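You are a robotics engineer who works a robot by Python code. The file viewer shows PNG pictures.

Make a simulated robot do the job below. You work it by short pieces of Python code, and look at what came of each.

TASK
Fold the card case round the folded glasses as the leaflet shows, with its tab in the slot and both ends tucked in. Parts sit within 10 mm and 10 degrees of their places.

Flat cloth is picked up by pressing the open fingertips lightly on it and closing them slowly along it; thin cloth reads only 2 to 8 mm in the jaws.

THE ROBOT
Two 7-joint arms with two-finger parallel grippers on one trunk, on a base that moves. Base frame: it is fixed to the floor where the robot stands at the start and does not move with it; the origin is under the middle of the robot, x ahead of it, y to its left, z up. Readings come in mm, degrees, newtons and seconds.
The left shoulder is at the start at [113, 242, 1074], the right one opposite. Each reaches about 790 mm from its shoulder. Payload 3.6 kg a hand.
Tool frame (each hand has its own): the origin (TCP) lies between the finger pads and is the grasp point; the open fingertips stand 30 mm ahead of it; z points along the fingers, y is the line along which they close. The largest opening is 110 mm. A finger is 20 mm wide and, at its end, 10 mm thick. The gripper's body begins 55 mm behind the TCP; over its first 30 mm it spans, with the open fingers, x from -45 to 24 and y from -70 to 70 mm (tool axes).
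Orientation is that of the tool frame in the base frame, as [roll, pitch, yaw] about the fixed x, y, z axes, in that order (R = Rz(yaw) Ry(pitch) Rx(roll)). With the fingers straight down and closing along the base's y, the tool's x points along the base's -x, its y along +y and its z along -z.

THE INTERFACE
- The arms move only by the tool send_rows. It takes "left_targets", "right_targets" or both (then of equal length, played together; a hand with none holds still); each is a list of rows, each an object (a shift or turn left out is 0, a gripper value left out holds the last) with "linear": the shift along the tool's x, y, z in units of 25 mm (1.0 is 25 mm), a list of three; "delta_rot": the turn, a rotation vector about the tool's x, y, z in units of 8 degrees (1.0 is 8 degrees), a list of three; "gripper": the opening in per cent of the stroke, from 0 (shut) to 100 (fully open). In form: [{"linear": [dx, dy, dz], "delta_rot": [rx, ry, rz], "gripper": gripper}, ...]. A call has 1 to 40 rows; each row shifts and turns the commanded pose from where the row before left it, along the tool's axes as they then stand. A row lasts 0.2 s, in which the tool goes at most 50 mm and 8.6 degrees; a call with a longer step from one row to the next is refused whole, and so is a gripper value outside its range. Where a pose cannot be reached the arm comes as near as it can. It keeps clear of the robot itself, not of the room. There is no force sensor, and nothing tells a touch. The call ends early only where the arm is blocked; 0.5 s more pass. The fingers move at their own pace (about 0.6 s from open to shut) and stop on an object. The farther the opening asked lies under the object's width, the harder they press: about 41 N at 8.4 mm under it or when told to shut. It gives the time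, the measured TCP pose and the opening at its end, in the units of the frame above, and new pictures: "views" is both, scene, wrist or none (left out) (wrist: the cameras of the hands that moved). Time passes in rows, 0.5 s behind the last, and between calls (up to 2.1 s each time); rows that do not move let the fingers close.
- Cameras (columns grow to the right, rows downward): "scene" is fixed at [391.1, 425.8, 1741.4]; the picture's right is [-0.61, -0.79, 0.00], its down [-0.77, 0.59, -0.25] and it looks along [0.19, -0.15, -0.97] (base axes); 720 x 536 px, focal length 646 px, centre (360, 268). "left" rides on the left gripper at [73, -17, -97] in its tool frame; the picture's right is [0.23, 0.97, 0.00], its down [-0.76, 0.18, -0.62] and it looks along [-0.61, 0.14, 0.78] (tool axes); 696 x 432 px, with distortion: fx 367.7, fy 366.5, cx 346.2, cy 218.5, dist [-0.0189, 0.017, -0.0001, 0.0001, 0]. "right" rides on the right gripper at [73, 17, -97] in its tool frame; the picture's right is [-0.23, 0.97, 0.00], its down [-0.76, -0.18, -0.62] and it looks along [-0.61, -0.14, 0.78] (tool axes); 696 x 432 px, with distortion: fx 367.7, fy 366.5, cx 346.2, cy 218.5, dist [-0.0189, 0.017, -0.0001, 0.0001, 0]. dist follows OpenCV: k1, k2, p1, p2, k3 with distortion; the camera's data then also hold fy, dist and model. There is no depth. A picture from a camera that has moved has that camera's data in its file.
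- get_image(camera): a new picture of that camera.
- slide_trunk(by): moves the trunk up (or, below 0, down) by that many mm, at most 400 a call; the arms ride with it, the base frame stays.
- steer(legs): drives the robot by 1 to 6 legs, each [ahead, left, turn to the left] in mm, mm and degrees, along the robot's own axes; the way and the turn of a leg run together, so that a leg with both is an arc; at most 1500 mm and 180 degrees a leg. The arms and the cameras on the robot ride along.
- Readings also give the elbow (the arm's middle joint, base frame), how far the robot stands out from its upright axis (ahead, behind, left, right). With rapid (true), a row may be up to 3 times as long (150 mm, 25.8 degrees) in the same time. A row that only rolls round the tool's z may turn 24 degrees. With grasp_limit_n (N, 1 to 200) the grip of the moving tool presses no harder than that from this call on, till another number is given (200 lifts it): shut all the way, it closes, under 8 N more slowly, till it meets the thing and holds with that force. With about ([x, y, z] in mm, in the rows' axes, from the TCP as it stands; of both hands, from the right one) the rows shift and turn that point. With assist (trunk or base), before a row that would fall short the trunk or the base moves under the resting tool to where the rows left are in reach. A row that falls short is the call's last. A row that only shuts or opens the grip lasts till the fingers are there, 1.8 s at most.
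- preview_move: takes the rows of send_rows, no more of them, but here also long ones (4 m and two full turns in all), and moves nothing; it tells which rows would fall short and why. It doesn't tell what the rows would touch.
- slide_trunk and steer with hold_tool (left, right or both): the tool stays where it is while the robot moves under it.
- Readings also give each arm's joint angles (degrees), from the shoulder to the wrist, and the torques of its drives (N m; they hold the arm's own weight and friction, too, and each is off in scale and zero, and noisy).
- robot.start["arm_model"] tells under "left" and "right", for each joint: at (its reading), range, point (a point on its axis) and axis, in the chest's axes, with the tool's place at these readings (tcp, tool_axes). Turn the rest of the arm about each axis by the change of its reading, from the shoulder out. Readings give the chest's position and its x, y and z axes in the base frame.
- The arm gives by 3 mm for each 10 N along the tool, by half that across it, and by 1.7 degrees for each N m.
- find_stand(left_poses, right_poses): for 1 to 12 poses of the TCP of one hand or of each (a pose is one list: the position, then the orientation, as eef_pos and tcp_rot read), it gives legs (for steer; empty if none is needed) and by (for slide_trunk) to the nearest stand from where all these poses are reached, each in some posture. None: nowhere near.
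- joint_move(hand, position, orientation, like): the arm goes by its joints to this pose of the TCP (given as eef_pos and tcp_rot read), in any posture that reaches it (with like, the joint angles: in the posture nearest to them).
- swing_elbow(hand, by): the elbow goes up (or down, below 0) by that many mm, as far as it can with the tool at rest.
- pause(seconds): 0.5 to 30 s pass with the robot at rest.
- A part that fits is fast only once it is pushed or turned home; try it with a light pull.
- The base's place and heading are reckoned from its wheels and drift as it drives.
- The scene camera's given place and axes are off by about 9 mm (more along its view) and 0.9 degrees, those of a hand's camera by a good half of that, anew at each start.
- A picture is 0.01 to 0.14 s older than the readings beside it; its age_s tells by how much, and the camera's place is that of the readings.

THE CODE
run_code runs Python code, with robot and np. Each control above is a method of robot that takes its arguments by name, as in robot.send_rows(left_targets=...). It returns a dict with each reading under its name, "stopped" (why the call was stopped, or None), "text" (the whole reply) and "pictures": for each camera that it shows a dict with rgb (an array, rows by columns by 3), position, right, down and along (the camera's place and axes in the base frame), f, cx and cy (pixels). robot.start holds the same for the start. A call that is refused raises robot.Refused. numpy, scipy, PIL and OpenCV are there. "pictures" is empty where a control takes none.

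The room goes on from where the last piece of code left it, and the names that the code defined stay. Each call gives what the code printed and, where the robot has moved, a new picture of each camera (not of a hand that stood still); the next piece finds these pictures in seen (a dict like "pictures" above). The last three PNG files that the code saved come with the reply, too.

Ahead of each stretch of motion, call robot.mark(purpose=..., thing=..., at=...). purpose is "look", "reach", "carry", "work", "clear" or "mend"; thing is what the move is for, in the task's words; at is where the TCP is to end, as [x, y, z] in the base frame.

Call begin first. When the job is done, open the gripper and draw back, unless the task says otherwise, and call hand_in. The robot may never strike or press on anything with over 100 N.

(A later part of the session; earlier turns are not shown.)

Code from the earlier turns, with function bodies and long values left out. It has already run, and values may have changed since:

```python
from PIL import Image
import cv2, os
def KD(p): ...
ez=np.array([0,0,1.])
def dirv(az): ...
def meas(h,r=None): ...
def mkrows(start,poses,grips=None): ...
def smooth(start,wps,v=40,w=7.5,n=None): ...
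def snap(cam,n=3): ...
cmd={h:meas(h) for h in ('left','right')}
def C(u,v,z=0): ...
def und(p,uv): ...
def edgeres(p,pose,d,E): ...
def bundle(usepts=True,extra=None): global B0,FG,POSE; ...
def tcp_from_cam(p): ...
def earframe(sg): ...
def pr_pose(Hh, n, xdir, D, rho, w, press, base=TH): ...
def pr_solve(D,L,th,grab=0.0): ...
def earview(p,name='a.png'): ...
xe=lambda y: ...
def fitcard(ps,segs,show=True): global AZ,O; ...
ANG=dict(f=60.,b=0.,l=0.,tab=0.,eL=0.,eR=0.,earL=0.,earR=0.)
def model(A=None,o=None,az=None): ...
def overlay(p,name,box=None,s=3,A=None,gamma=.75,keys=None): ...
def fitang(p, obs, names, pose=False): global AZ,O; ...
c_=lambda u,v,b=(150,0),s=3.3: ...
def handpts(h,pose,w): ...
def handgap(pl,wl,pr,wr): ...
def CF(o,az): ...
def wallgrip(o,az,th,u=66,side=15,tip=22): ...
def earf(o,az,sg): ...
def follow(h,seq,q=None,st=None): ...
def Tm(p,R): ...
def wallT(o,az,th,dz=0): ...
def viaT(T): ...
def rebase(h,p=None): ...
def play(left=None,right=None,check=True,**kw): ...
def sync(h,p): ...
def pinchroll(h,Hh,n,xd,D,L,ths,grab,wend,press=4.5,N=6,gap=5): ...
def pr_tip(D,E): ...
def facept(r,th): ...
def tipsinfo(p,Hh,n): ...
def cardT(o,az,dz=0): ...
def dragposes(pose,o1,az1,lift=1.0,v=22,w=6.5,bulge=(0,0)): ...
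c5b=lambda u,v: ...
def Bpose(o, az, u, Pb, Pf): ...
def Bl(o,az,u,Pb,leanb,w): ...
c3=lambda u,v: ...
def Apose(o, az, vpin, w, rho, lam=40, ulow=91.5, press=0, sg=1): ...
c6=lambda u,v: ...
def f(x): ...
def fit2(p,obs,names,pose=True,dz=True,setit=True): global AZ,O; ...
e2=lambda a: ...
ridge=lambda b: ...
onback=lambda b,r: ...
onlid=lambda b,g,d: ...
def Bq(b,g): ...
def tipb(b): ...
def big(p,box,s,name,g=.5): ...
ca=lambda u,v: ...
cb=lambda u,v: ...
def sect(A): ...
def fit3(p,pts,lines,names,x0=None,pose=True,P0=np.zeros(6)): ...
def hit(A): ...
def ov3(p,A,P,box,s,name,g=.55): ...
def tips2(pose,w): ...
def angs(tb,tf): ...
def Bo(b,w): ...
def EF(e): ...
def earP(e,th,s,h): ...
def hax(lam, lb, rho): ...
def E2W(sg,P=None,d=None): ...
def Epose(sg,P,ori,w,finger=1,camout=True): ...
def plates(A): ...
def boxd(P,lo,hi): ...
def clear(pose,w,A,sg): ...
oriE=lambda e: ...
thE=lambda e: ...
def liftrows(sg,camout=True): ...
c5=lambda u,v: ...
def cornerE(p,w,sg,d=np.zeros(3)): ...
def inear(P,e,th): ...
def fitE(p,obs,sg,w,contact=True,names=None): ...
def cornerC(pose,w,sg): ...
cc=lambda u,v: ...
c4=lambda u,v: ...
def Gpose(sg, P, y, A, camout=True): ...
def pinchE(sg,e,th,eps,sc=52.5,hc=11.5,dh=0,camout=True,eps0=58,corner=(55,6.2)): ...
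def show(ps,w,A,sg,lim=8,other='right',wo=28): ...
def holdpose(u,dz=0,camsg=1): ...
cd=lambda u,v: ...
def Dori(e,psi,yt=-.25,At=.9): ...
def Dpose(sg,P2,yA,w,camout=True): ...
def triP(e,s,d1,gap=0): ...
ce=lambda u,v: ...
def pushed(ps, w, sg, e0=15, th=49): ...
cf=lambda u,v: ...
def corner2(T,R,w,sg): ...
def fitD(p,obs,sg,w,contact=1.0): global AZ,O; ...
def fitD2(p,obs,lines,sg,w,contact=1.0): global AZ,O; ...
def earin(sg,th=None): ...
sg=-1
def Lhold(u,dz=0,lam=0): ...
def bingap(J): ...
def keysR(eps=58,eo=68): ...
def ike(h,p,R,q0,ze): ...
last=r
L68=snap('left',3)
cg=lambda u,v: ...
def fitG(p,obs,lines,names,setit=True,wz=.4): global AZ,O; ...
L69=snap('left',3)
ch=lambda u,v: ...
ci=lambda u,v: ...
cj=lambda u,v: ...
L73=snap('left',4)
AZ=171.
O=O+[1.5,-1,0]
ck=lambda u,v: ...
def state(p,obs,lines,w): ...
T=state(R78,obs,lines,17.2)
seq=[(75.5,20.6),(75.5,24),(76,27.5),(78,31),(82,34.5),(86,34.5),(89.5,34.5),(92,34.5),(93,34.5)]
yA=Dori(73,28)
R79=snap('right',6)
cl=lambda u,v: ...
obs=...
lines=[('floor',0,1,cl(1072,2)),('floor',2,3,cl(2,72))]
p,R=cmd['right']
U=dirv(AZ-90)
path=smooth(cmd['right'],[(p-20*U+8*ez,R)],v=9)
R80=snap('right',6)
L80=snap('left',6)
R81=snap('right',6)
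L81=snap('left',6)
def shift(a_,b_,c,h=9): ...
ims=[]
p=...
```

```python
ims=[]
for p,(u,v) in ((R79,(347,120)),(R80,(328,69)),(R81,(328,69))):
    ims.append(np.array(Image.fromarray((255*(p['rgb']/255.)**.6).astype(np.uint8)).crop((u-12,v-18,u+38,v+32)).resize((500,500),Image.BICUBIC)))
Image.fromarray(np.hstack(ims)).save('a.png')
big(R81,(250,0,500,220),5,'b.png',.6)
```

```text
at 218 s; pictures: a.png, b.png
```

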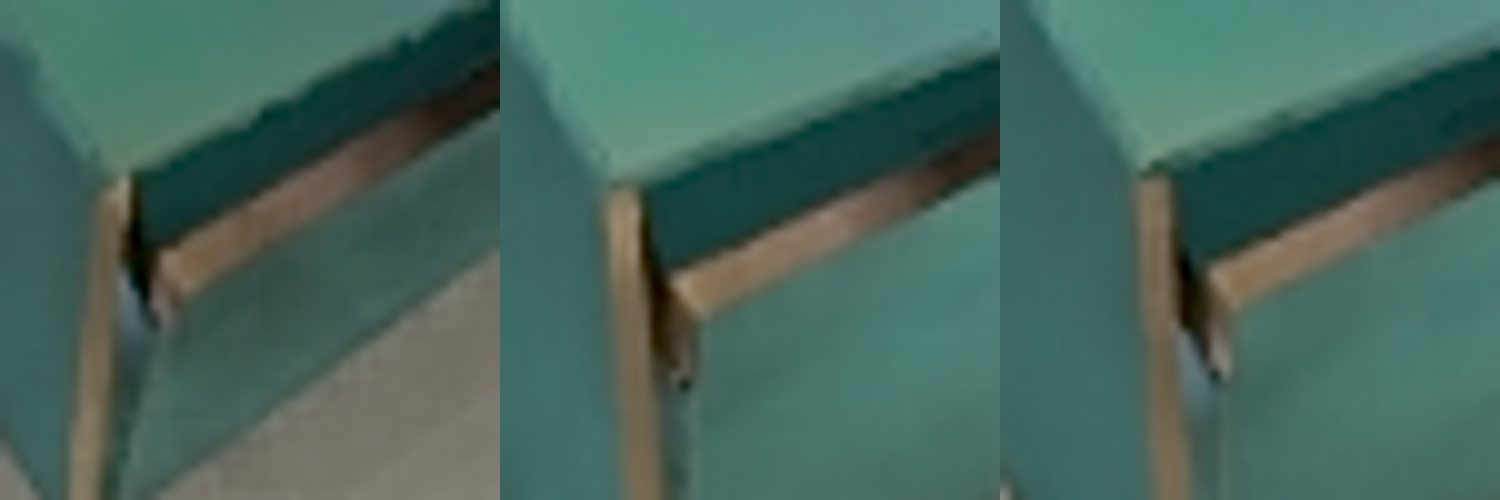

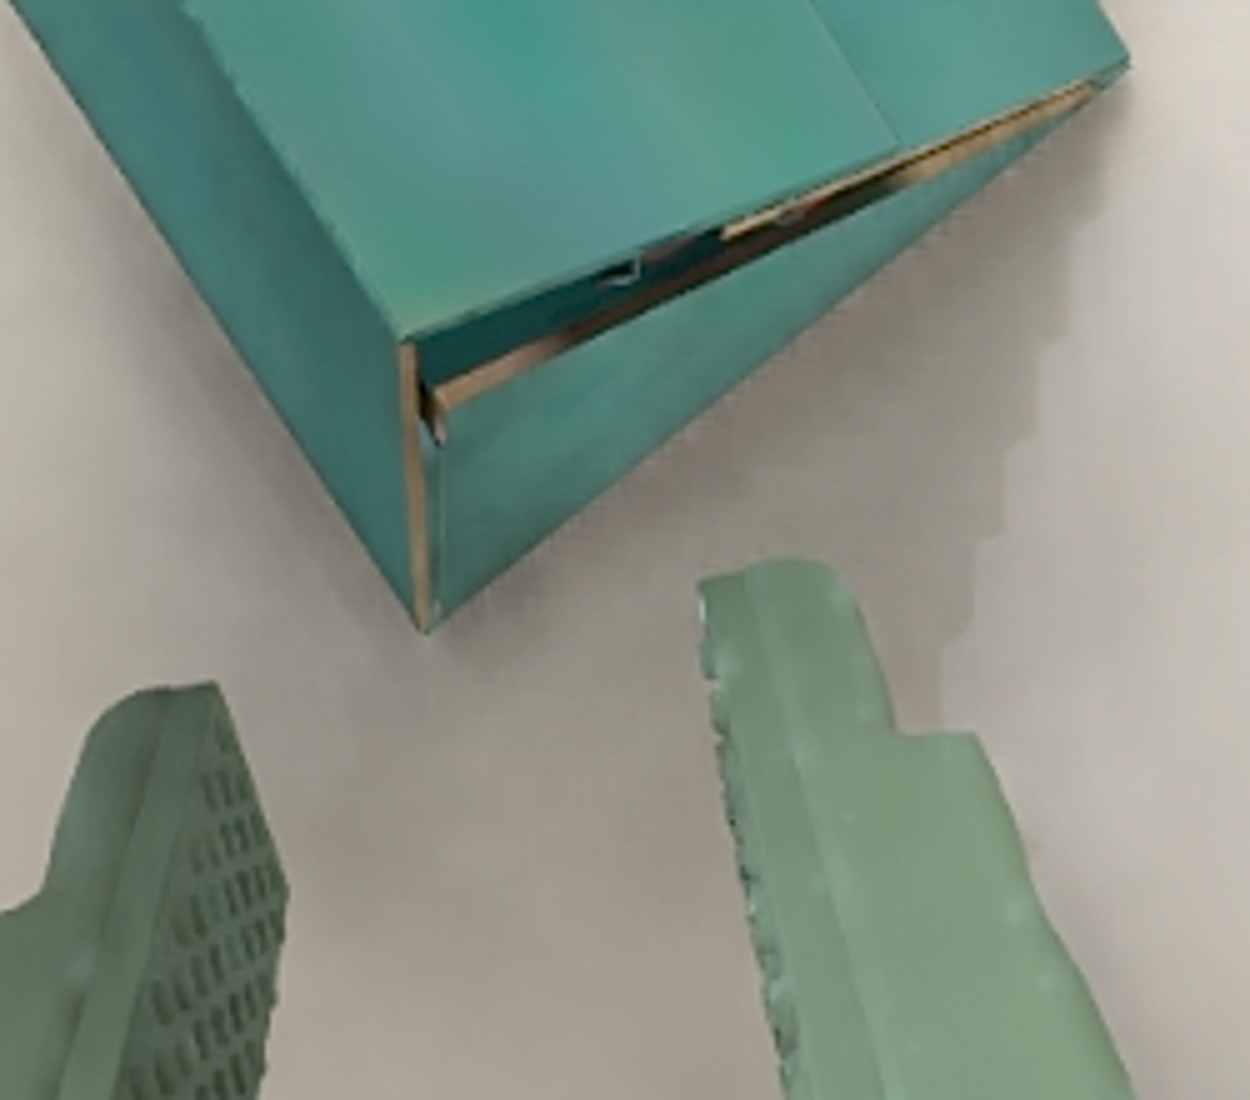

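```python
obs=[('back',3,cl(406,343)),('floor',0,cl(1128,62)),('triL',0,cl(1093,90)),('triL',1,cl(441,398)),('floor',3,cl(425,632)),('lid',3,cl(901,149))]
lines=[('floor',0,1,cl(1095,2)),('floor',2,3,cl(8,2))]
x=fitG(R81,obs,lines,['eL'],wz=.5)
cmd['right']=(tcp_from_cam(R81)[0]-[0,0,x[3]],cmd['right'][1])
P=np.array([-3.2,-1,44.]);tgt=Dpose(sg,P,Dori(73,28),34.5,False);pre=Dpose(sg,P+[7,0,1],Dori(73,28),34.5,False)
path=smooth(cmd['right'],[pre,tgt],v=6)
robot.mark(purpose='work',thing='right-hand end of the card case (press home)',at=tgt[0].round(1).tolist())
play(right=path)
R82=snap('right',6);L82=snap('left',6);big(R82,(250,0,500,220),5,'b.png',.6)
print('case shift in the left picture',shift(L81,L82,(396,72),8),'apex',shift(L81,L82,(389,50),8),tcp_from_cam(R82)[0]-cmd['right'][0])
```

```text
{'eL': 88.4} d [-0.2 -1.7  0.3  0.9] res [-2.1  1.5 -0.2  0.4  1.  -0.4  1.7 -1.2  0.6  0.4  0.  -1.   1.2  0.7 -0.  -0.1  0.2  0. ] [666.8  134.76 750.  ] 171.26
right pos [636.9  39.3 821.9] err [-0.82 -3.68 -0.19] roterr [-0.43  0.27 -0.12] w 35.6 q [117.7, 12.6, -123.1, 91.5, -65.6, 39.8, -7.0] elbow [535.9, -284.4, 1125.3]
case shift in the left picture [-0.43 -1.25] apex [-0.36 -0.75] [-0.89 -4.06 -0.31]
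at 219 s; pictures: scene, right, b.png
```

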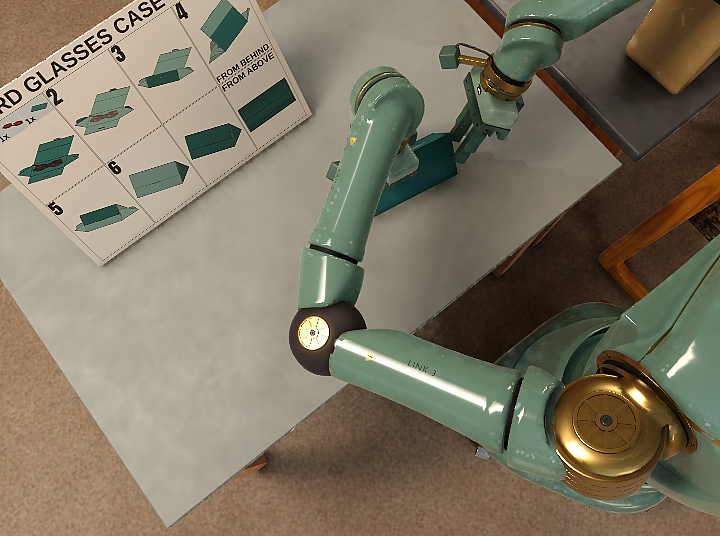

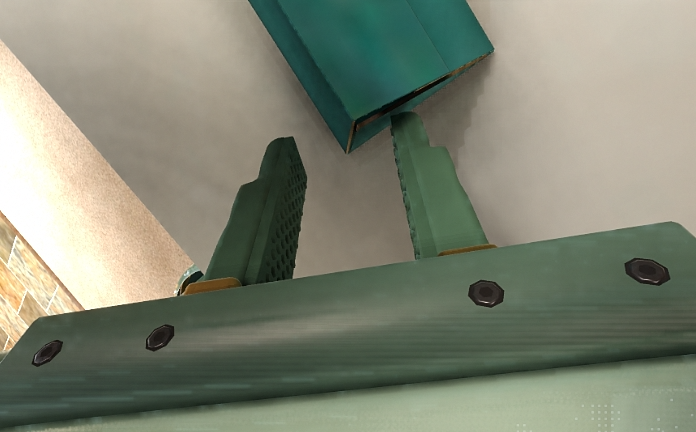

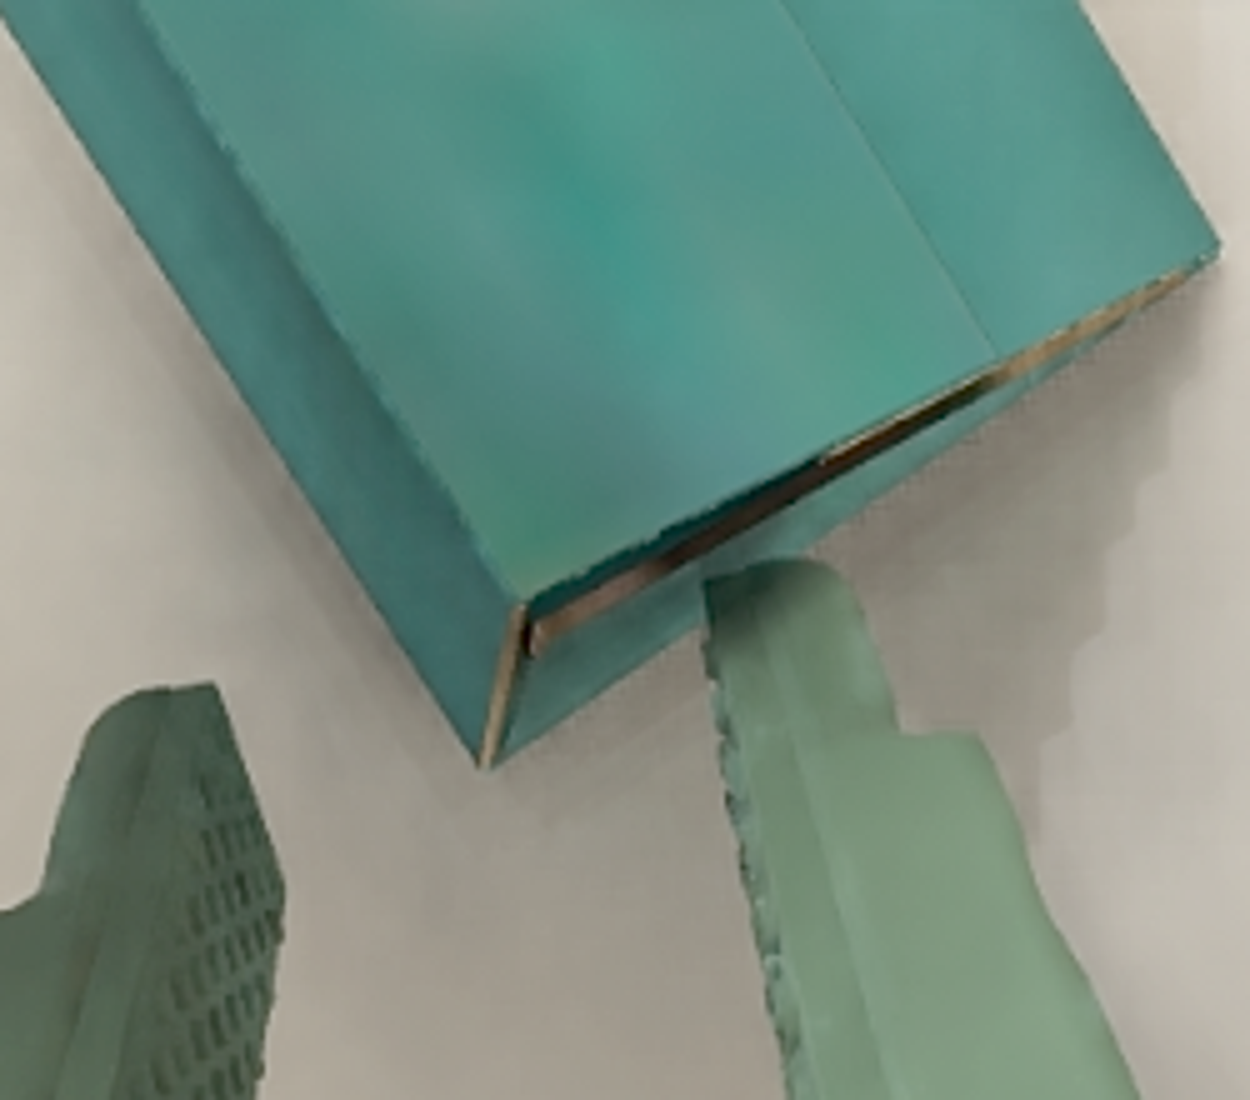

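```python
cm=lambda u,v:np.array(c_(u,v,(270,0),6))+[-1.0,-1.4]
obs=[('floor',1,cm(1143,283)),('triR',0,cm(1103,277)),('back',2,cm(755,430)),('triR',1,cm(718,307)),('earR',4,cm(612,254))]
lines=[('floor',2,3,cm(35,12)),('floor',2,3,cm(3,205)),('back',2,3,cm(690,598)),('floor',0,1,cm(1012,598)),('back',1,2,cm(160,14))]
x=fitG(L82,obs,lines,['eR'])
TL=tcp_from_cam(L82)[0];d=TL-O;print('left tcp u,v,z',round(d@dirv(AZ-90),1),round(d@dirv(AZ),1),round(d[2],1),'cmd',cmd['left'][0],TL)
print(np.degrees(np.arctan2(cmd['left'][1][1,0],cmd['left'][1][0,0])),AZ-90)
```

```text
{'eR': 87.6} d [-2.3  4.   0.5 -0.9] res [ 1.2  1.2  2.2  0.4 -2.1 -0.7  0.   0.7 -0.1 -0.8  0.5  1.2 -1.2 -0.3  0.1 -0.1  0.1  0.2 -0. ] [664.51 138.79 750.  ] 170.4
left tcp u,v,z 35.0 -1.8 77.7 cmd [671.32 172.69 825.33] [672.13 172.99 827.72]
83.23004436088654 80.3977224461625
at 219 s; pictures: none, as the robot has not moved
```

```python
cmd['left']=(cmd['left'][0]+[.8,.3,0],cmd['left'][1])
p,R=cmd['left'];U=dirv(AZ-90);Rl=holdpose(0)[0][1]
at=lambda u,z:(C(u,-.5,z),Rl)
pa=smooth(cmd['left'],[(p+12*ez+2*U,R),at(85,89),at(103,83)],v=18)
pb=[at(103,81),at(99,81),at(95,81),at(91.5,81),at(89.5,81)]
pr,Rr=cmd['right']
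print([handgap(ps,28,meas('right'),35) for ps in pa[::3]],len(pa))
robot.mark(purpose='work',thing='left-hand end of the card case (press home)',at=pb[-1][0].round(1).tolist())
play(left=pa+pb,right=[(pr-3*U,Rr)],gl=[None]*len(pa)+[3])
L83=snap('left',6);R83=snap('right',6)
ANG['eR']=89.5;overlay(L83,'a.png',box=(220,60,480,300),s=4,keys=['floor','back','lid','triR'],gamma=.6);big(R83,(250,0,500,220),4,'b.png',.6)
```

```text
[54.3, 87.9, 118.6] 7
left pos [680.6 225.9 830.3] err [ 0.67 -1.06 -0.7 ] roterr [ 0.3  -0.05  0.  ] w 3.7 q [82.4, 40.3, -67.1, 94.8, 115.6, -122.8, -7.6] elbow [472.3, 422.2, 985.8]
right pos [637.2  38.9 822.6] err [-0.02 -1.12  0.51] roterr [-0.28  0.14 -0.12] w 35.2 q [117.7, 13.0, -123.0, 91.9, -65.6, 39.6, -7.3] elbow [541.2, -285.1, 1124.4]
at 222 s; pictures: scene, left, a.png, b.png
```

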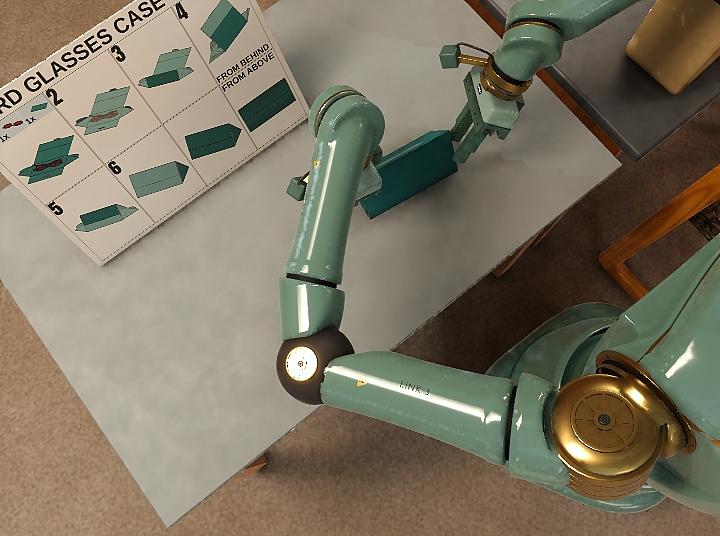

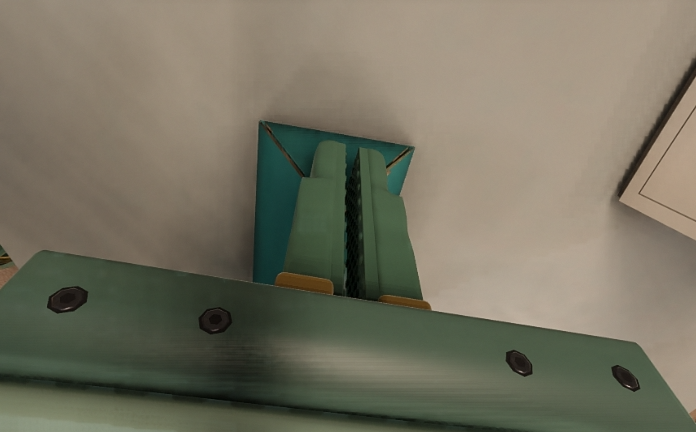

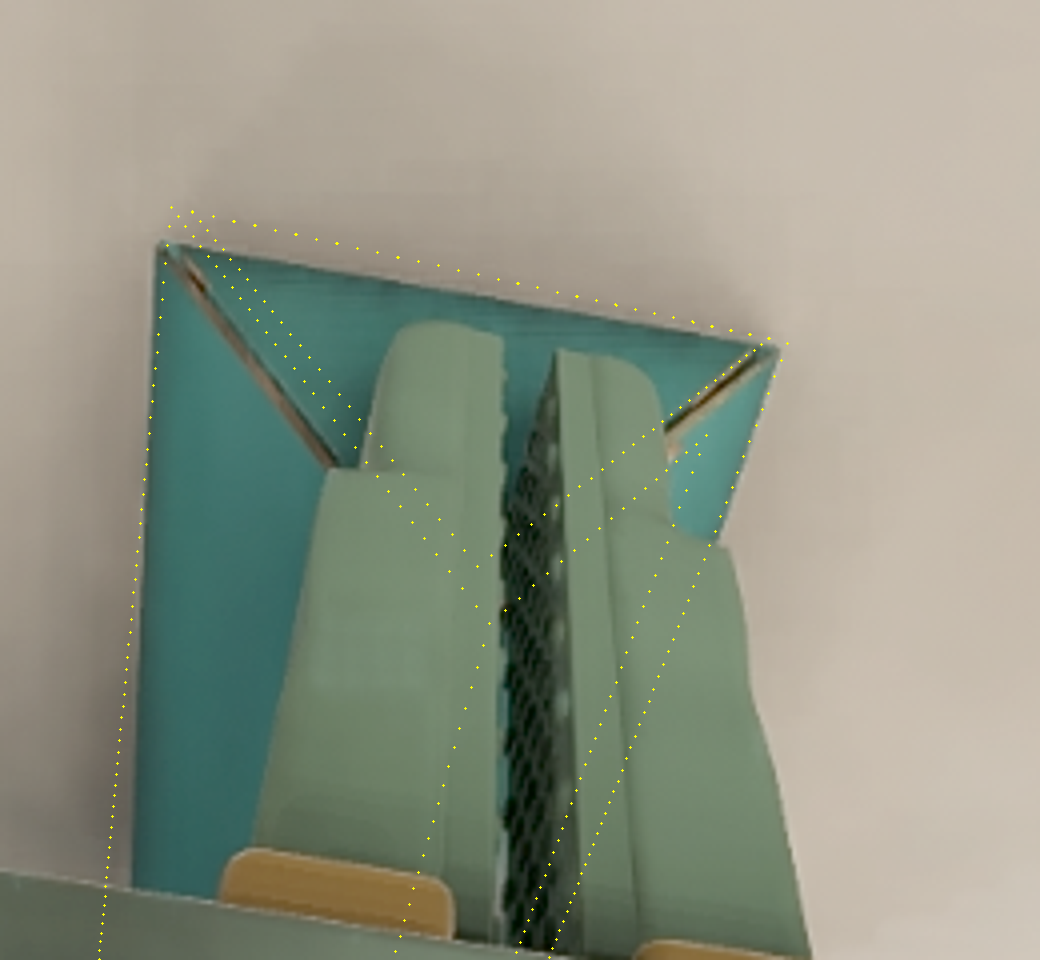

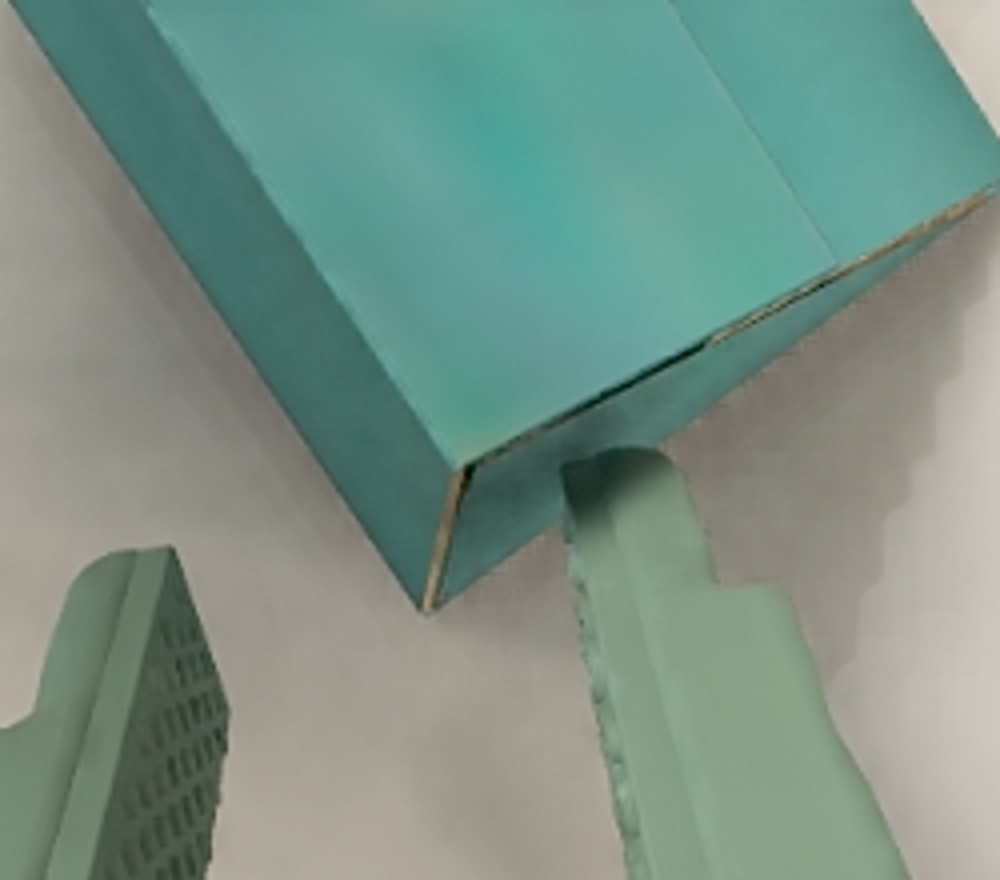

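```python
print(cmd['left'],cmd['right'],O,AZ,ANG)
print(meas('left'),meas('right'))
```

```text
(array([679.93, 226.96, 831.  ]), array([[ 0.17,  0.99,  0.  ],
       [ 0.99, -0.17,  0.  ],
       [ 0.  ,  0.  , -1.  ]])) (array([637.22,  40.02, 822.09]), array([[ 0.6 ,  0.8 , -0.05],
       [ 0.71, -0.5 ,  0.5 ],
       [ 0.38, -0.34, -0.86]])) [664.51 138.79 750.  ] 170.3977224461625 {'f': 118.8, 'b': 120.0, 'l': 120.0, 'tab': np.float64(87.82902417446287), 'eL': 88.42181122079268, 'eR': 89.5, 'earL': 86.0, 'earR': 86.0, 'Lt': np.float64(9.32938519416359)}
(array([680.6, 225.9, 830.3]), array([[ 0.17,  0.99,  0.  ],
       [ 0.99, -0.17,  0.01],
       [ 0.01,  0.  , -1.  ]])) (array([637.2,  38.9, 822.6]), array([[ 0.6 ,  0.8 , -0.05],
       [ 0.71, -0.5 ,  0.5 ],
       [ 0.37, -0.34, -0.87]]))
at 222 s; pictures: none, as the robot has not moved
```

```python
U=dirv(AZ-90); print(U)
pl,Rl=cmd['left']; pr,Rr=cmd['right']
wl=[(pl+U*14,Rl),(pl+U*32+ez*12,Rl),(pl+U*45+ez*60,Rl),(pl+U*50+ez*125,Rl)]
wr=[(pr-U*14,Rr),(pr-U*28+ez*14,Rr),(pr-U*36+ez*62,Rr),(pr-U*38+ez*130,Rr)]
L=smooth(cmd['left'],wl,v=14,n=14); R_=smooth(cmd['right'],wr,v=14,n=14)
print(len(L),len(R_))
for a,b in zip(L,R_): print(np.round(a[0]-pl,1),np.round(b[0]-pr,1))
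print(robot.preview_move(left_targets=mkrows(cmd['left'],L),right_targets=mkrows(cmd['right'],R_))['text'])
print({k:v for k,v in last.items() if k not in('text','pictures')})
```

```text
[0.17 0.99 0.  ]
14 14
[0.7 4.1 0. ] [-0.7 -4.2  0. ]
[ 2.3 13.3  0. ] [ -2.3 -13.4   0. ]
[ 4.2 24.9  4.8] [ -4.  -23.5   6.7]
[ 5.5 32.6 13.8] [ -4.9 -28.8  17.7]
[ 6.3 37.  24.3] [ -5.4 -31.6  29.2]
[ 6.8 40.4 36.6] [ -5.7 -33.7  41.8]
[ 7.3 42.9 49.7] [ -5.9 -35.   54.7]
[ 7.6 44.6 62.2] [ -6.  -35.8  67.1]
[ 7.8 46.1 74.4] [ -6.1 -36.3  79.4]
[ 8.  47.3 86.6] [ -6.2 -36.8  91.7]
[ 8.2 48.3 99. ] [ -6.3 -37.1 104.1]
[  8.3  49.  111.4] [ -6.3 -37.4 116.4]
[  8.3  49.3 121. ] [ -6.3 -37.5 126. ]
[  8.3  49.3 125. ] [ -6.3 -37.5 130. ]
every row is in reach
{'stopped': None, 't': 222.0, 'left_eef_pos': [680.6, 225.9, 830.3], 'left_tcp_rot': [180.0, -0.3, 80.4], 'left_gripper_width': 3.7, 'left_joint angles': [82.4, 40.3, -67.1, 94.8, 115.6, -122.8, -7.6], 'left_joint torques': [10.65, -0.14, 4.77, 3.43, 0.26, 0.28, -0.04], 'left_elbow': [472.3, 422.2, 985.8], 'right_eef_pos': [637.2, 38.9, 822.6], 'right_tcp_rot': [-158.7, -21.8, 49.5], 'right_gripper_width': 35.2, 'right_joint angles': [117.7, 13.0, -123.0, 91.9, -65.6, 39.6, -7.3], 'right_joint torques': [19.03, -0.79, 10.22, -2.31, 0.2, -0.59, -0.05], 'right_elbow': [541.2, -285.1, 1124.4], "left joints allow a turn about the tool's z of": [180.0, -190.0], "right joints allow a turn about the tool's z of": [220.0, -170.0], 'trunk travel left (down, up)': [-192.0, 571.0], 'robot x, y, heading': [121.1, -1.2, 0.5], 'stands out': [620.0, 277.0, 499.0, 359.0], 'chest position': [215.9, 1.0, 1079.6], 'chest axes': [[0.965, 0.0021, -0.2621], [-0.0021, 1.0, -0.0001], [0.2621, 0.0006, 0.965]]}
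at 222 s; pictures: scene
```

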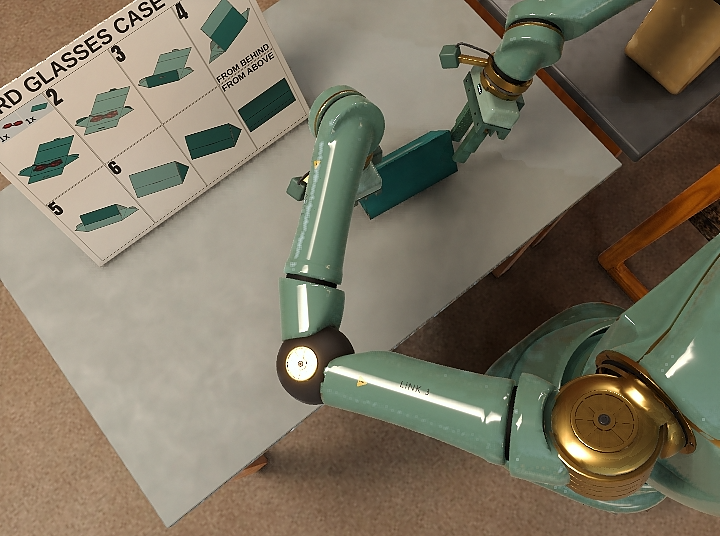

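```python
robot.mark(purpose='clear',thing='card case',at=[float(x) for x in np.round(L[-1][0])])
r=play(left=L,right=R_,gl=[None]*4+[90],gr=[None]*6+[90])
PL=snap('left');PR=snap('right');PS=snap('scene')
Image.fromarray(PL['rgb'].astype(np.uint8)).resize((1392,864),Image.BICUBIC).save('L90.png')
Image.fromarray(PR['rgb'].astype(np.uint8)).resize((1392,864),Image.BICUBIC).save('R90.png')
print(r['right_elbow'],r['left_elbow'])
```

```text
left pos [688.2 273.3 954.8] err [-0.07 -2.95 -1.2 ] roterr [-0.07  0.21 -0.1 ] w 89.6 q [99.6, 45.7, -69.2, 91.6, 137.9, -136.2, -3.9] elbow [465.9, 443.5, 1062.8]
right pos [631.8   3.4 951.2] err [ 0.91  0.85 -0.89] roterr [ 0.07  0.09 -0.04] w 89.6 q [132.1, 22.3, -117.9, 99.1, -60.6, 53.1, -12.1] elbow [506.6, -333.5, 1199.4]
[506.6, -333.5, 1199.4] [465.9, 443.5, 1062.8]
at 226 s; pictures: scene, right, left, L90.png, R90.png
```

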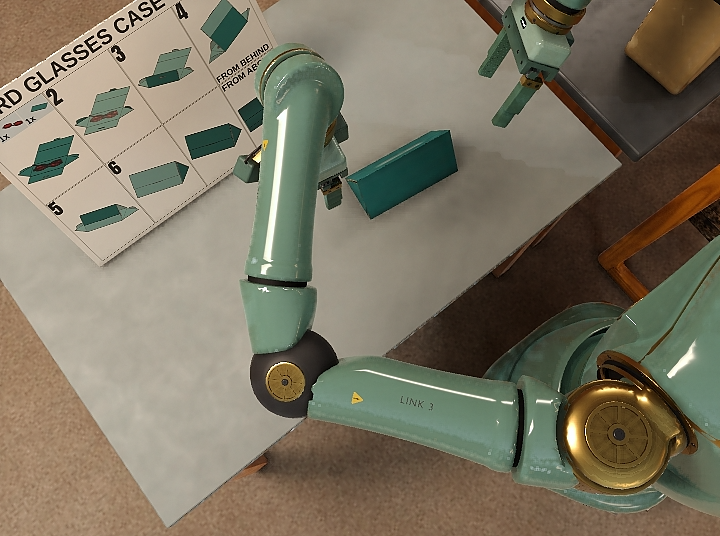

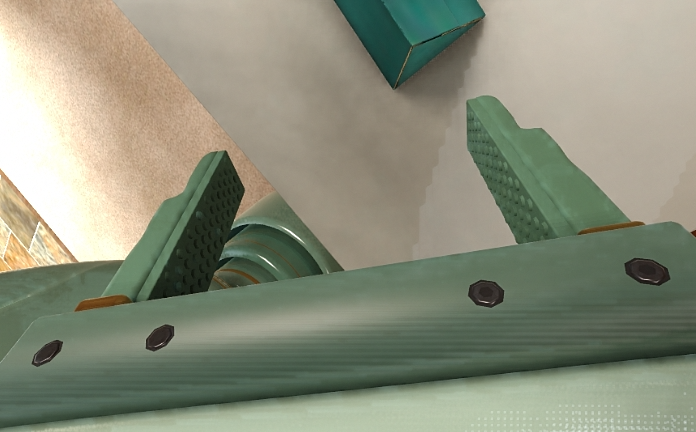

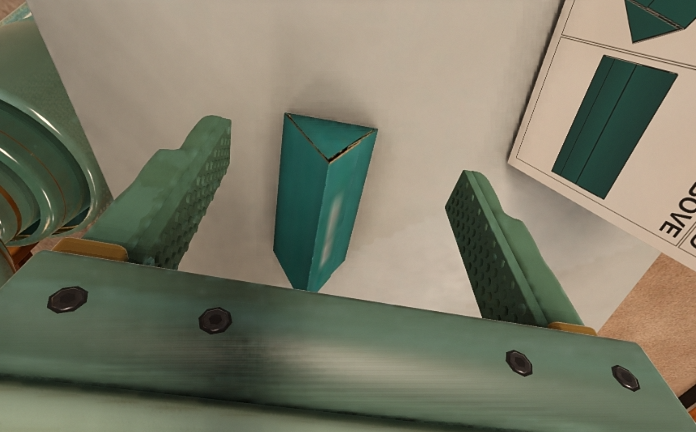

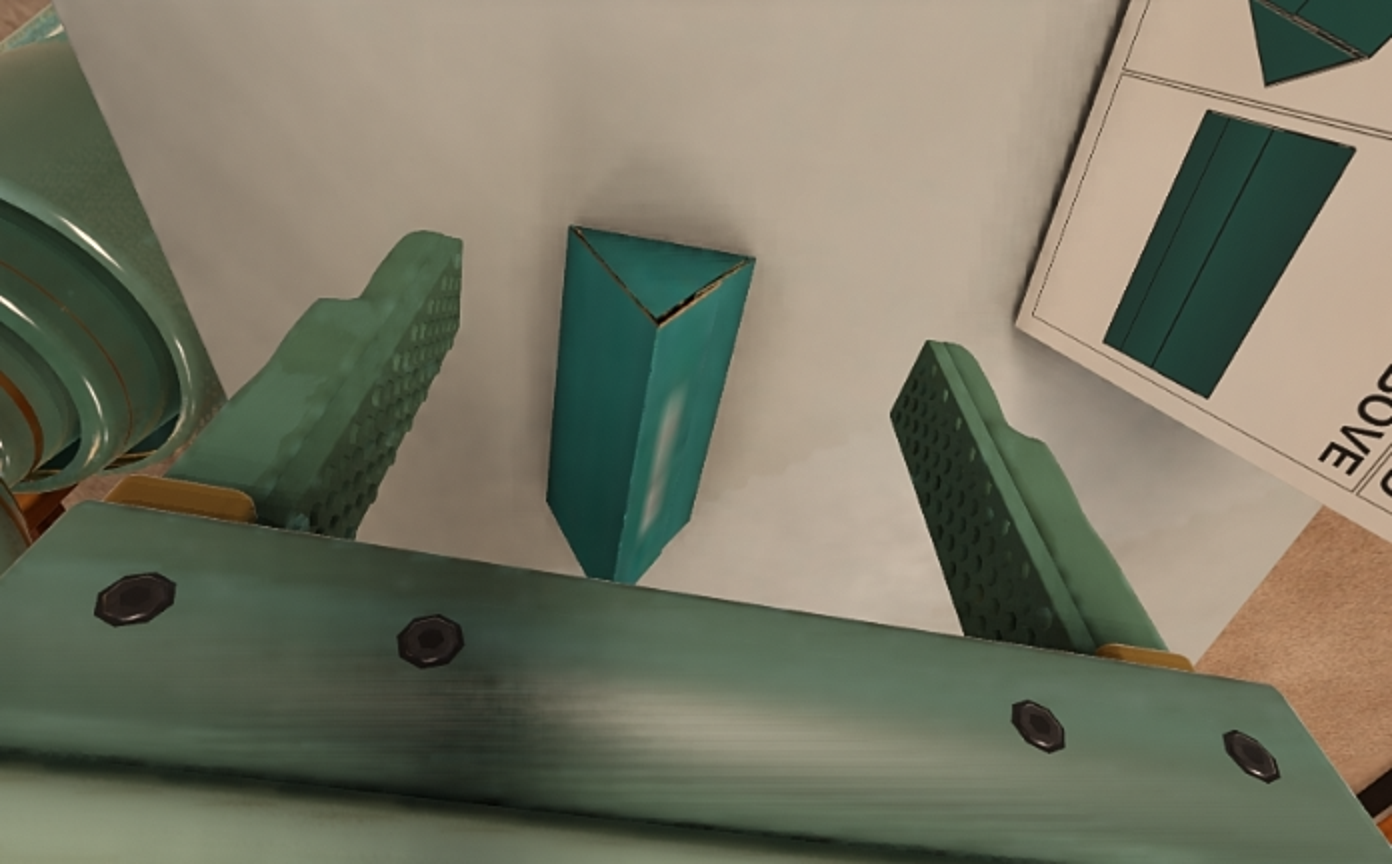

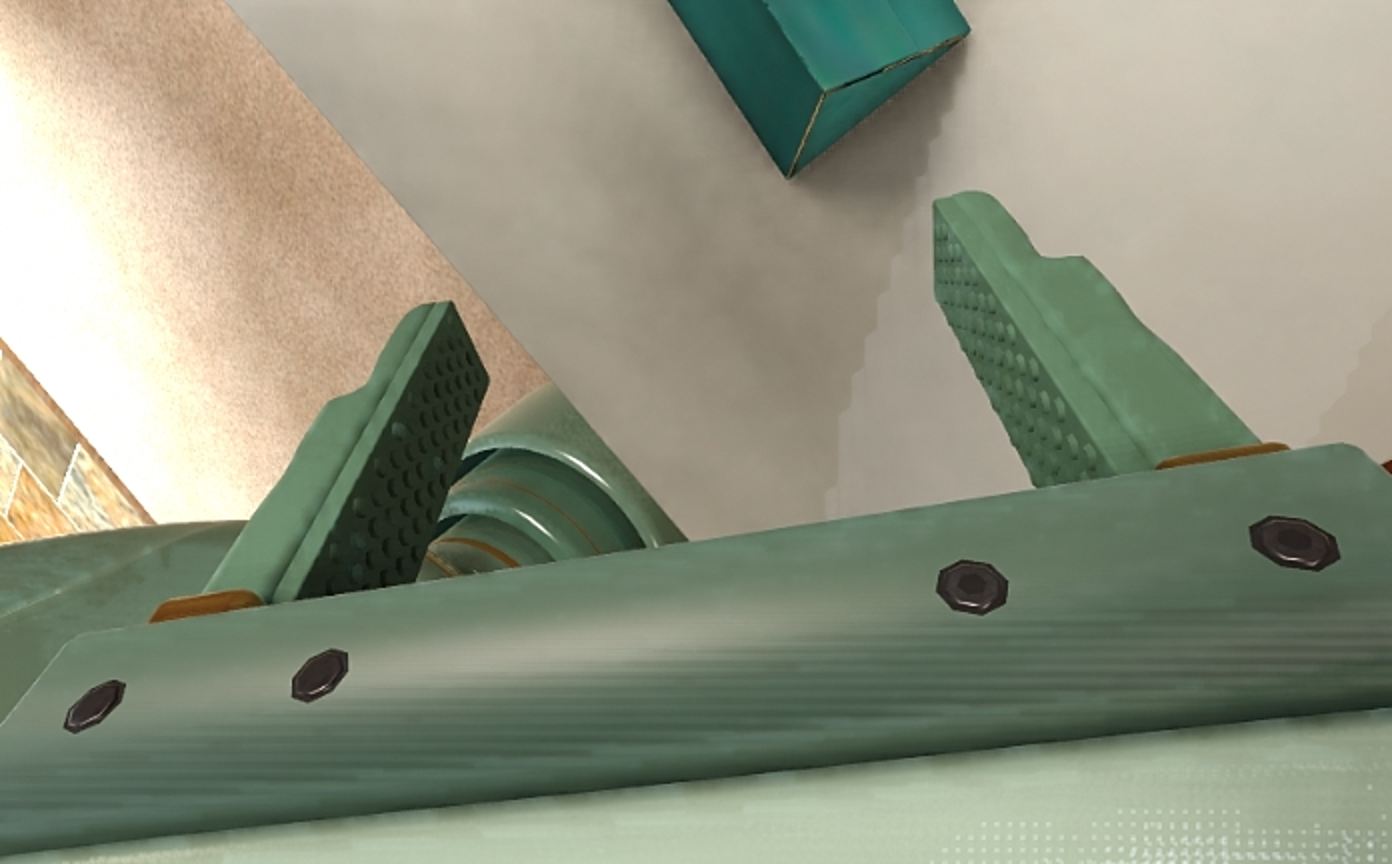

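```python
big(PL,(260,100,400,190),8,'L90z.png',.7)
big(PR,(350,0,500,100),8,'R90z.png',.6)
big(PS,(330,115,475,230),8,'S90z.png',.6)
```

```text
at 226 s; pictures: L90z.png, R90z.png, S90z.png
```

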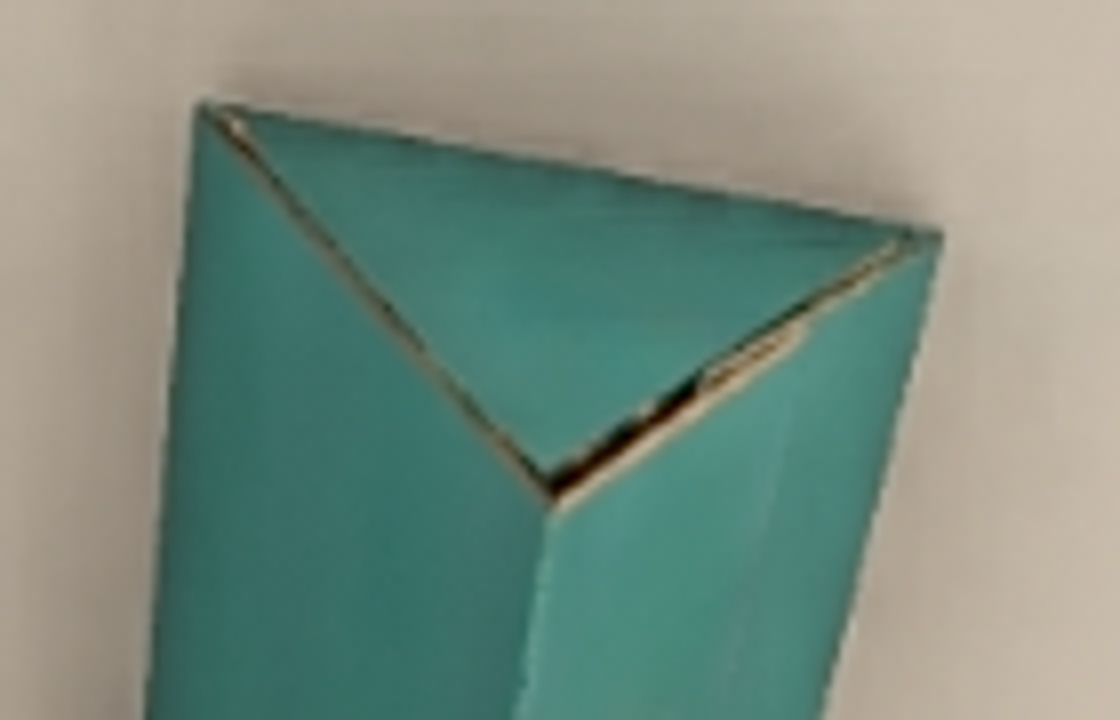

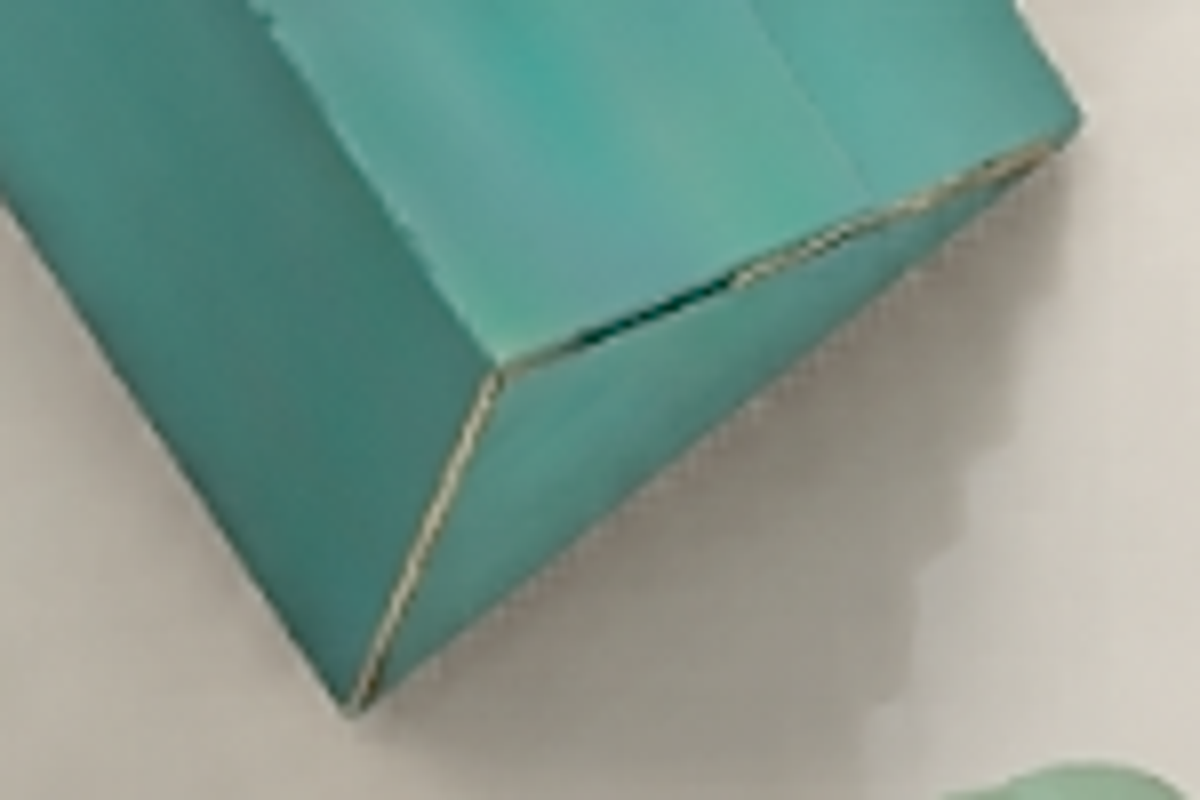

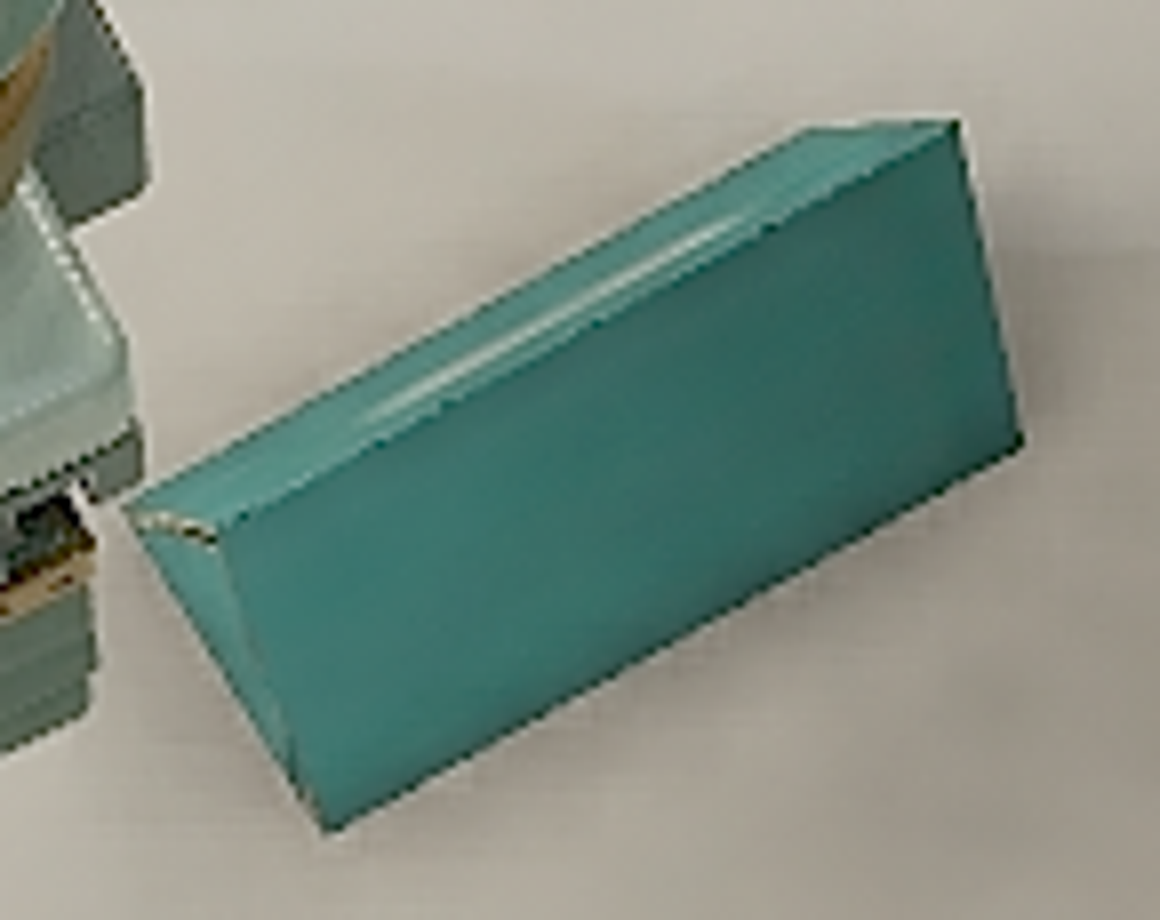

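```python
last=robot.pause(seconds=6)
PL2=snap('left');PR2=snap('right');PS2=snap('scene')
def pair(a,b,box,s,name,g):
    ims=[Image.fromarray((255*(p['rgb']/255.)**g).astype(np.uint8)).crop(box).resize(((box[2]-box[0])*s,(box[3]-box[1])*s),Image.BICUBIC) for p in (a,b)]
    W,H=ims[0].size;o=Image.new('RGB',(2*W,H));o.paste(ims[0],(0,0));o.paste(ims[1],(W,0));o.save(name)
pair(PL,PL2,(275,100,390,190),6,'Lc.png',.7);pair(PR,PR2,(375,0,495,100),6,'Rc.png',.6)
print(last['t'])
```

```text
231.9
at 232 s; pictures: scene, Lc.png, Rc.png
```

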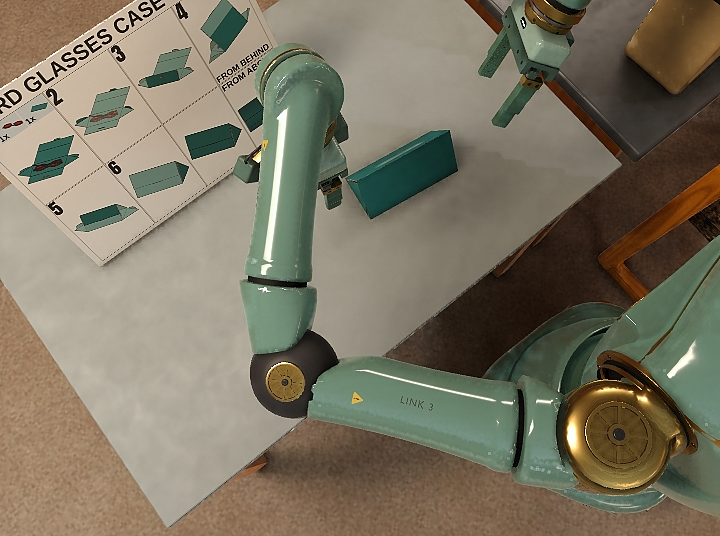

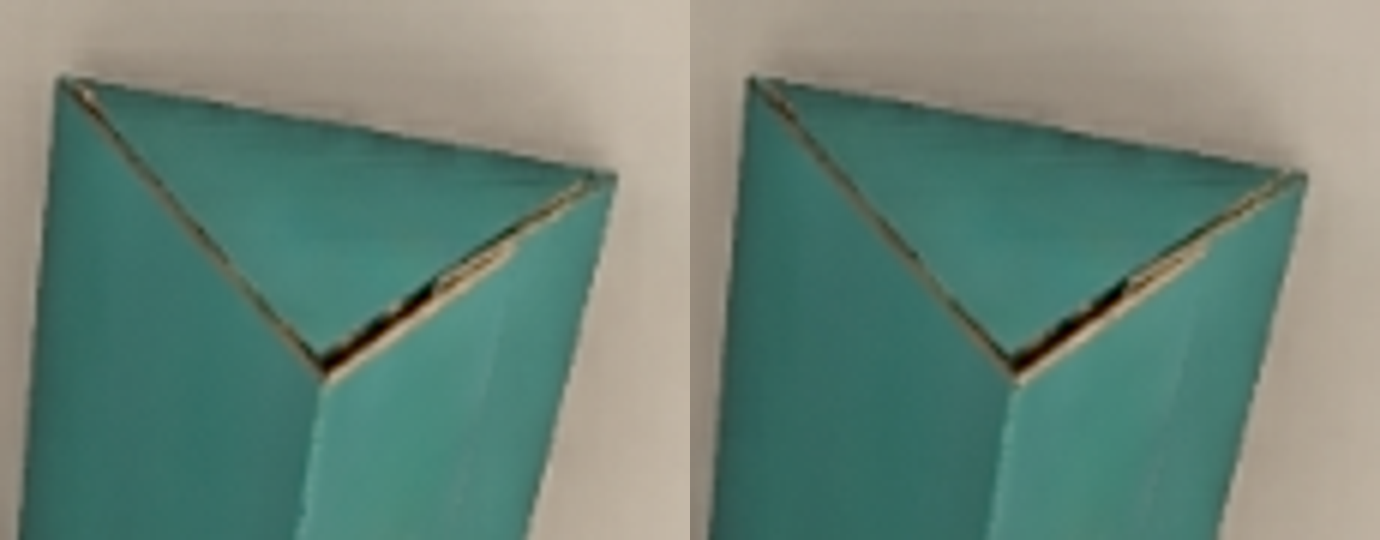

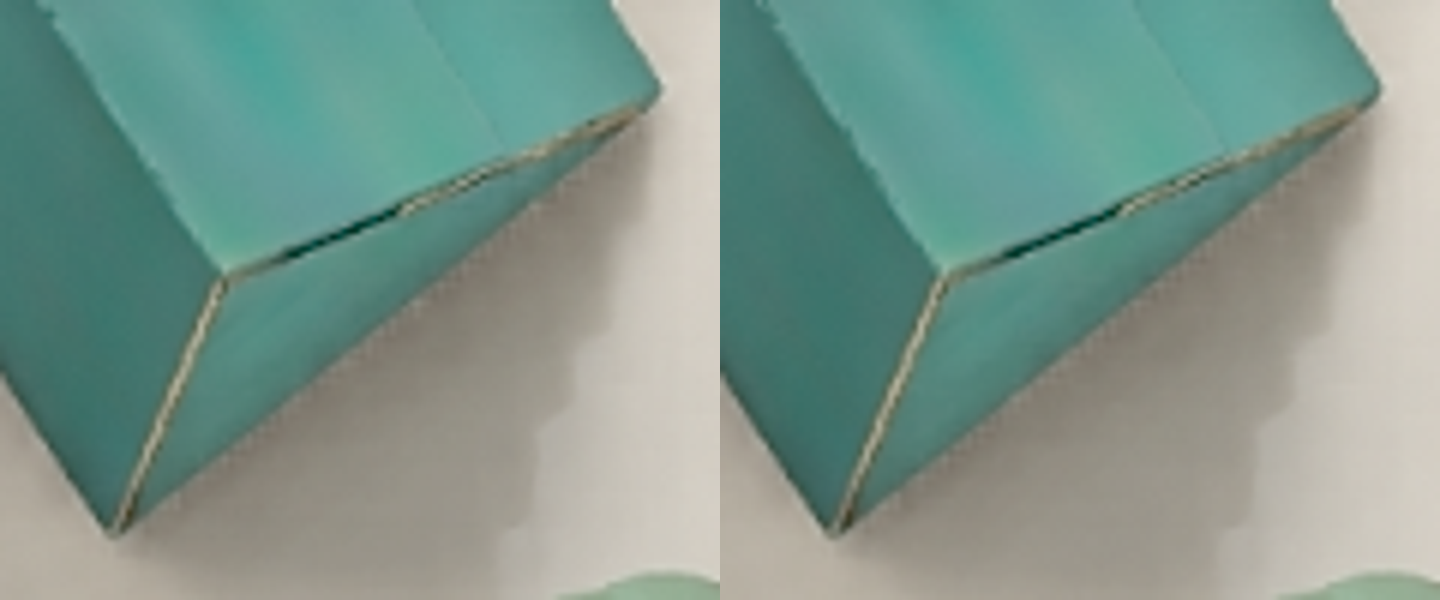

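Request:
hand_in()

```text
Handed in.
```

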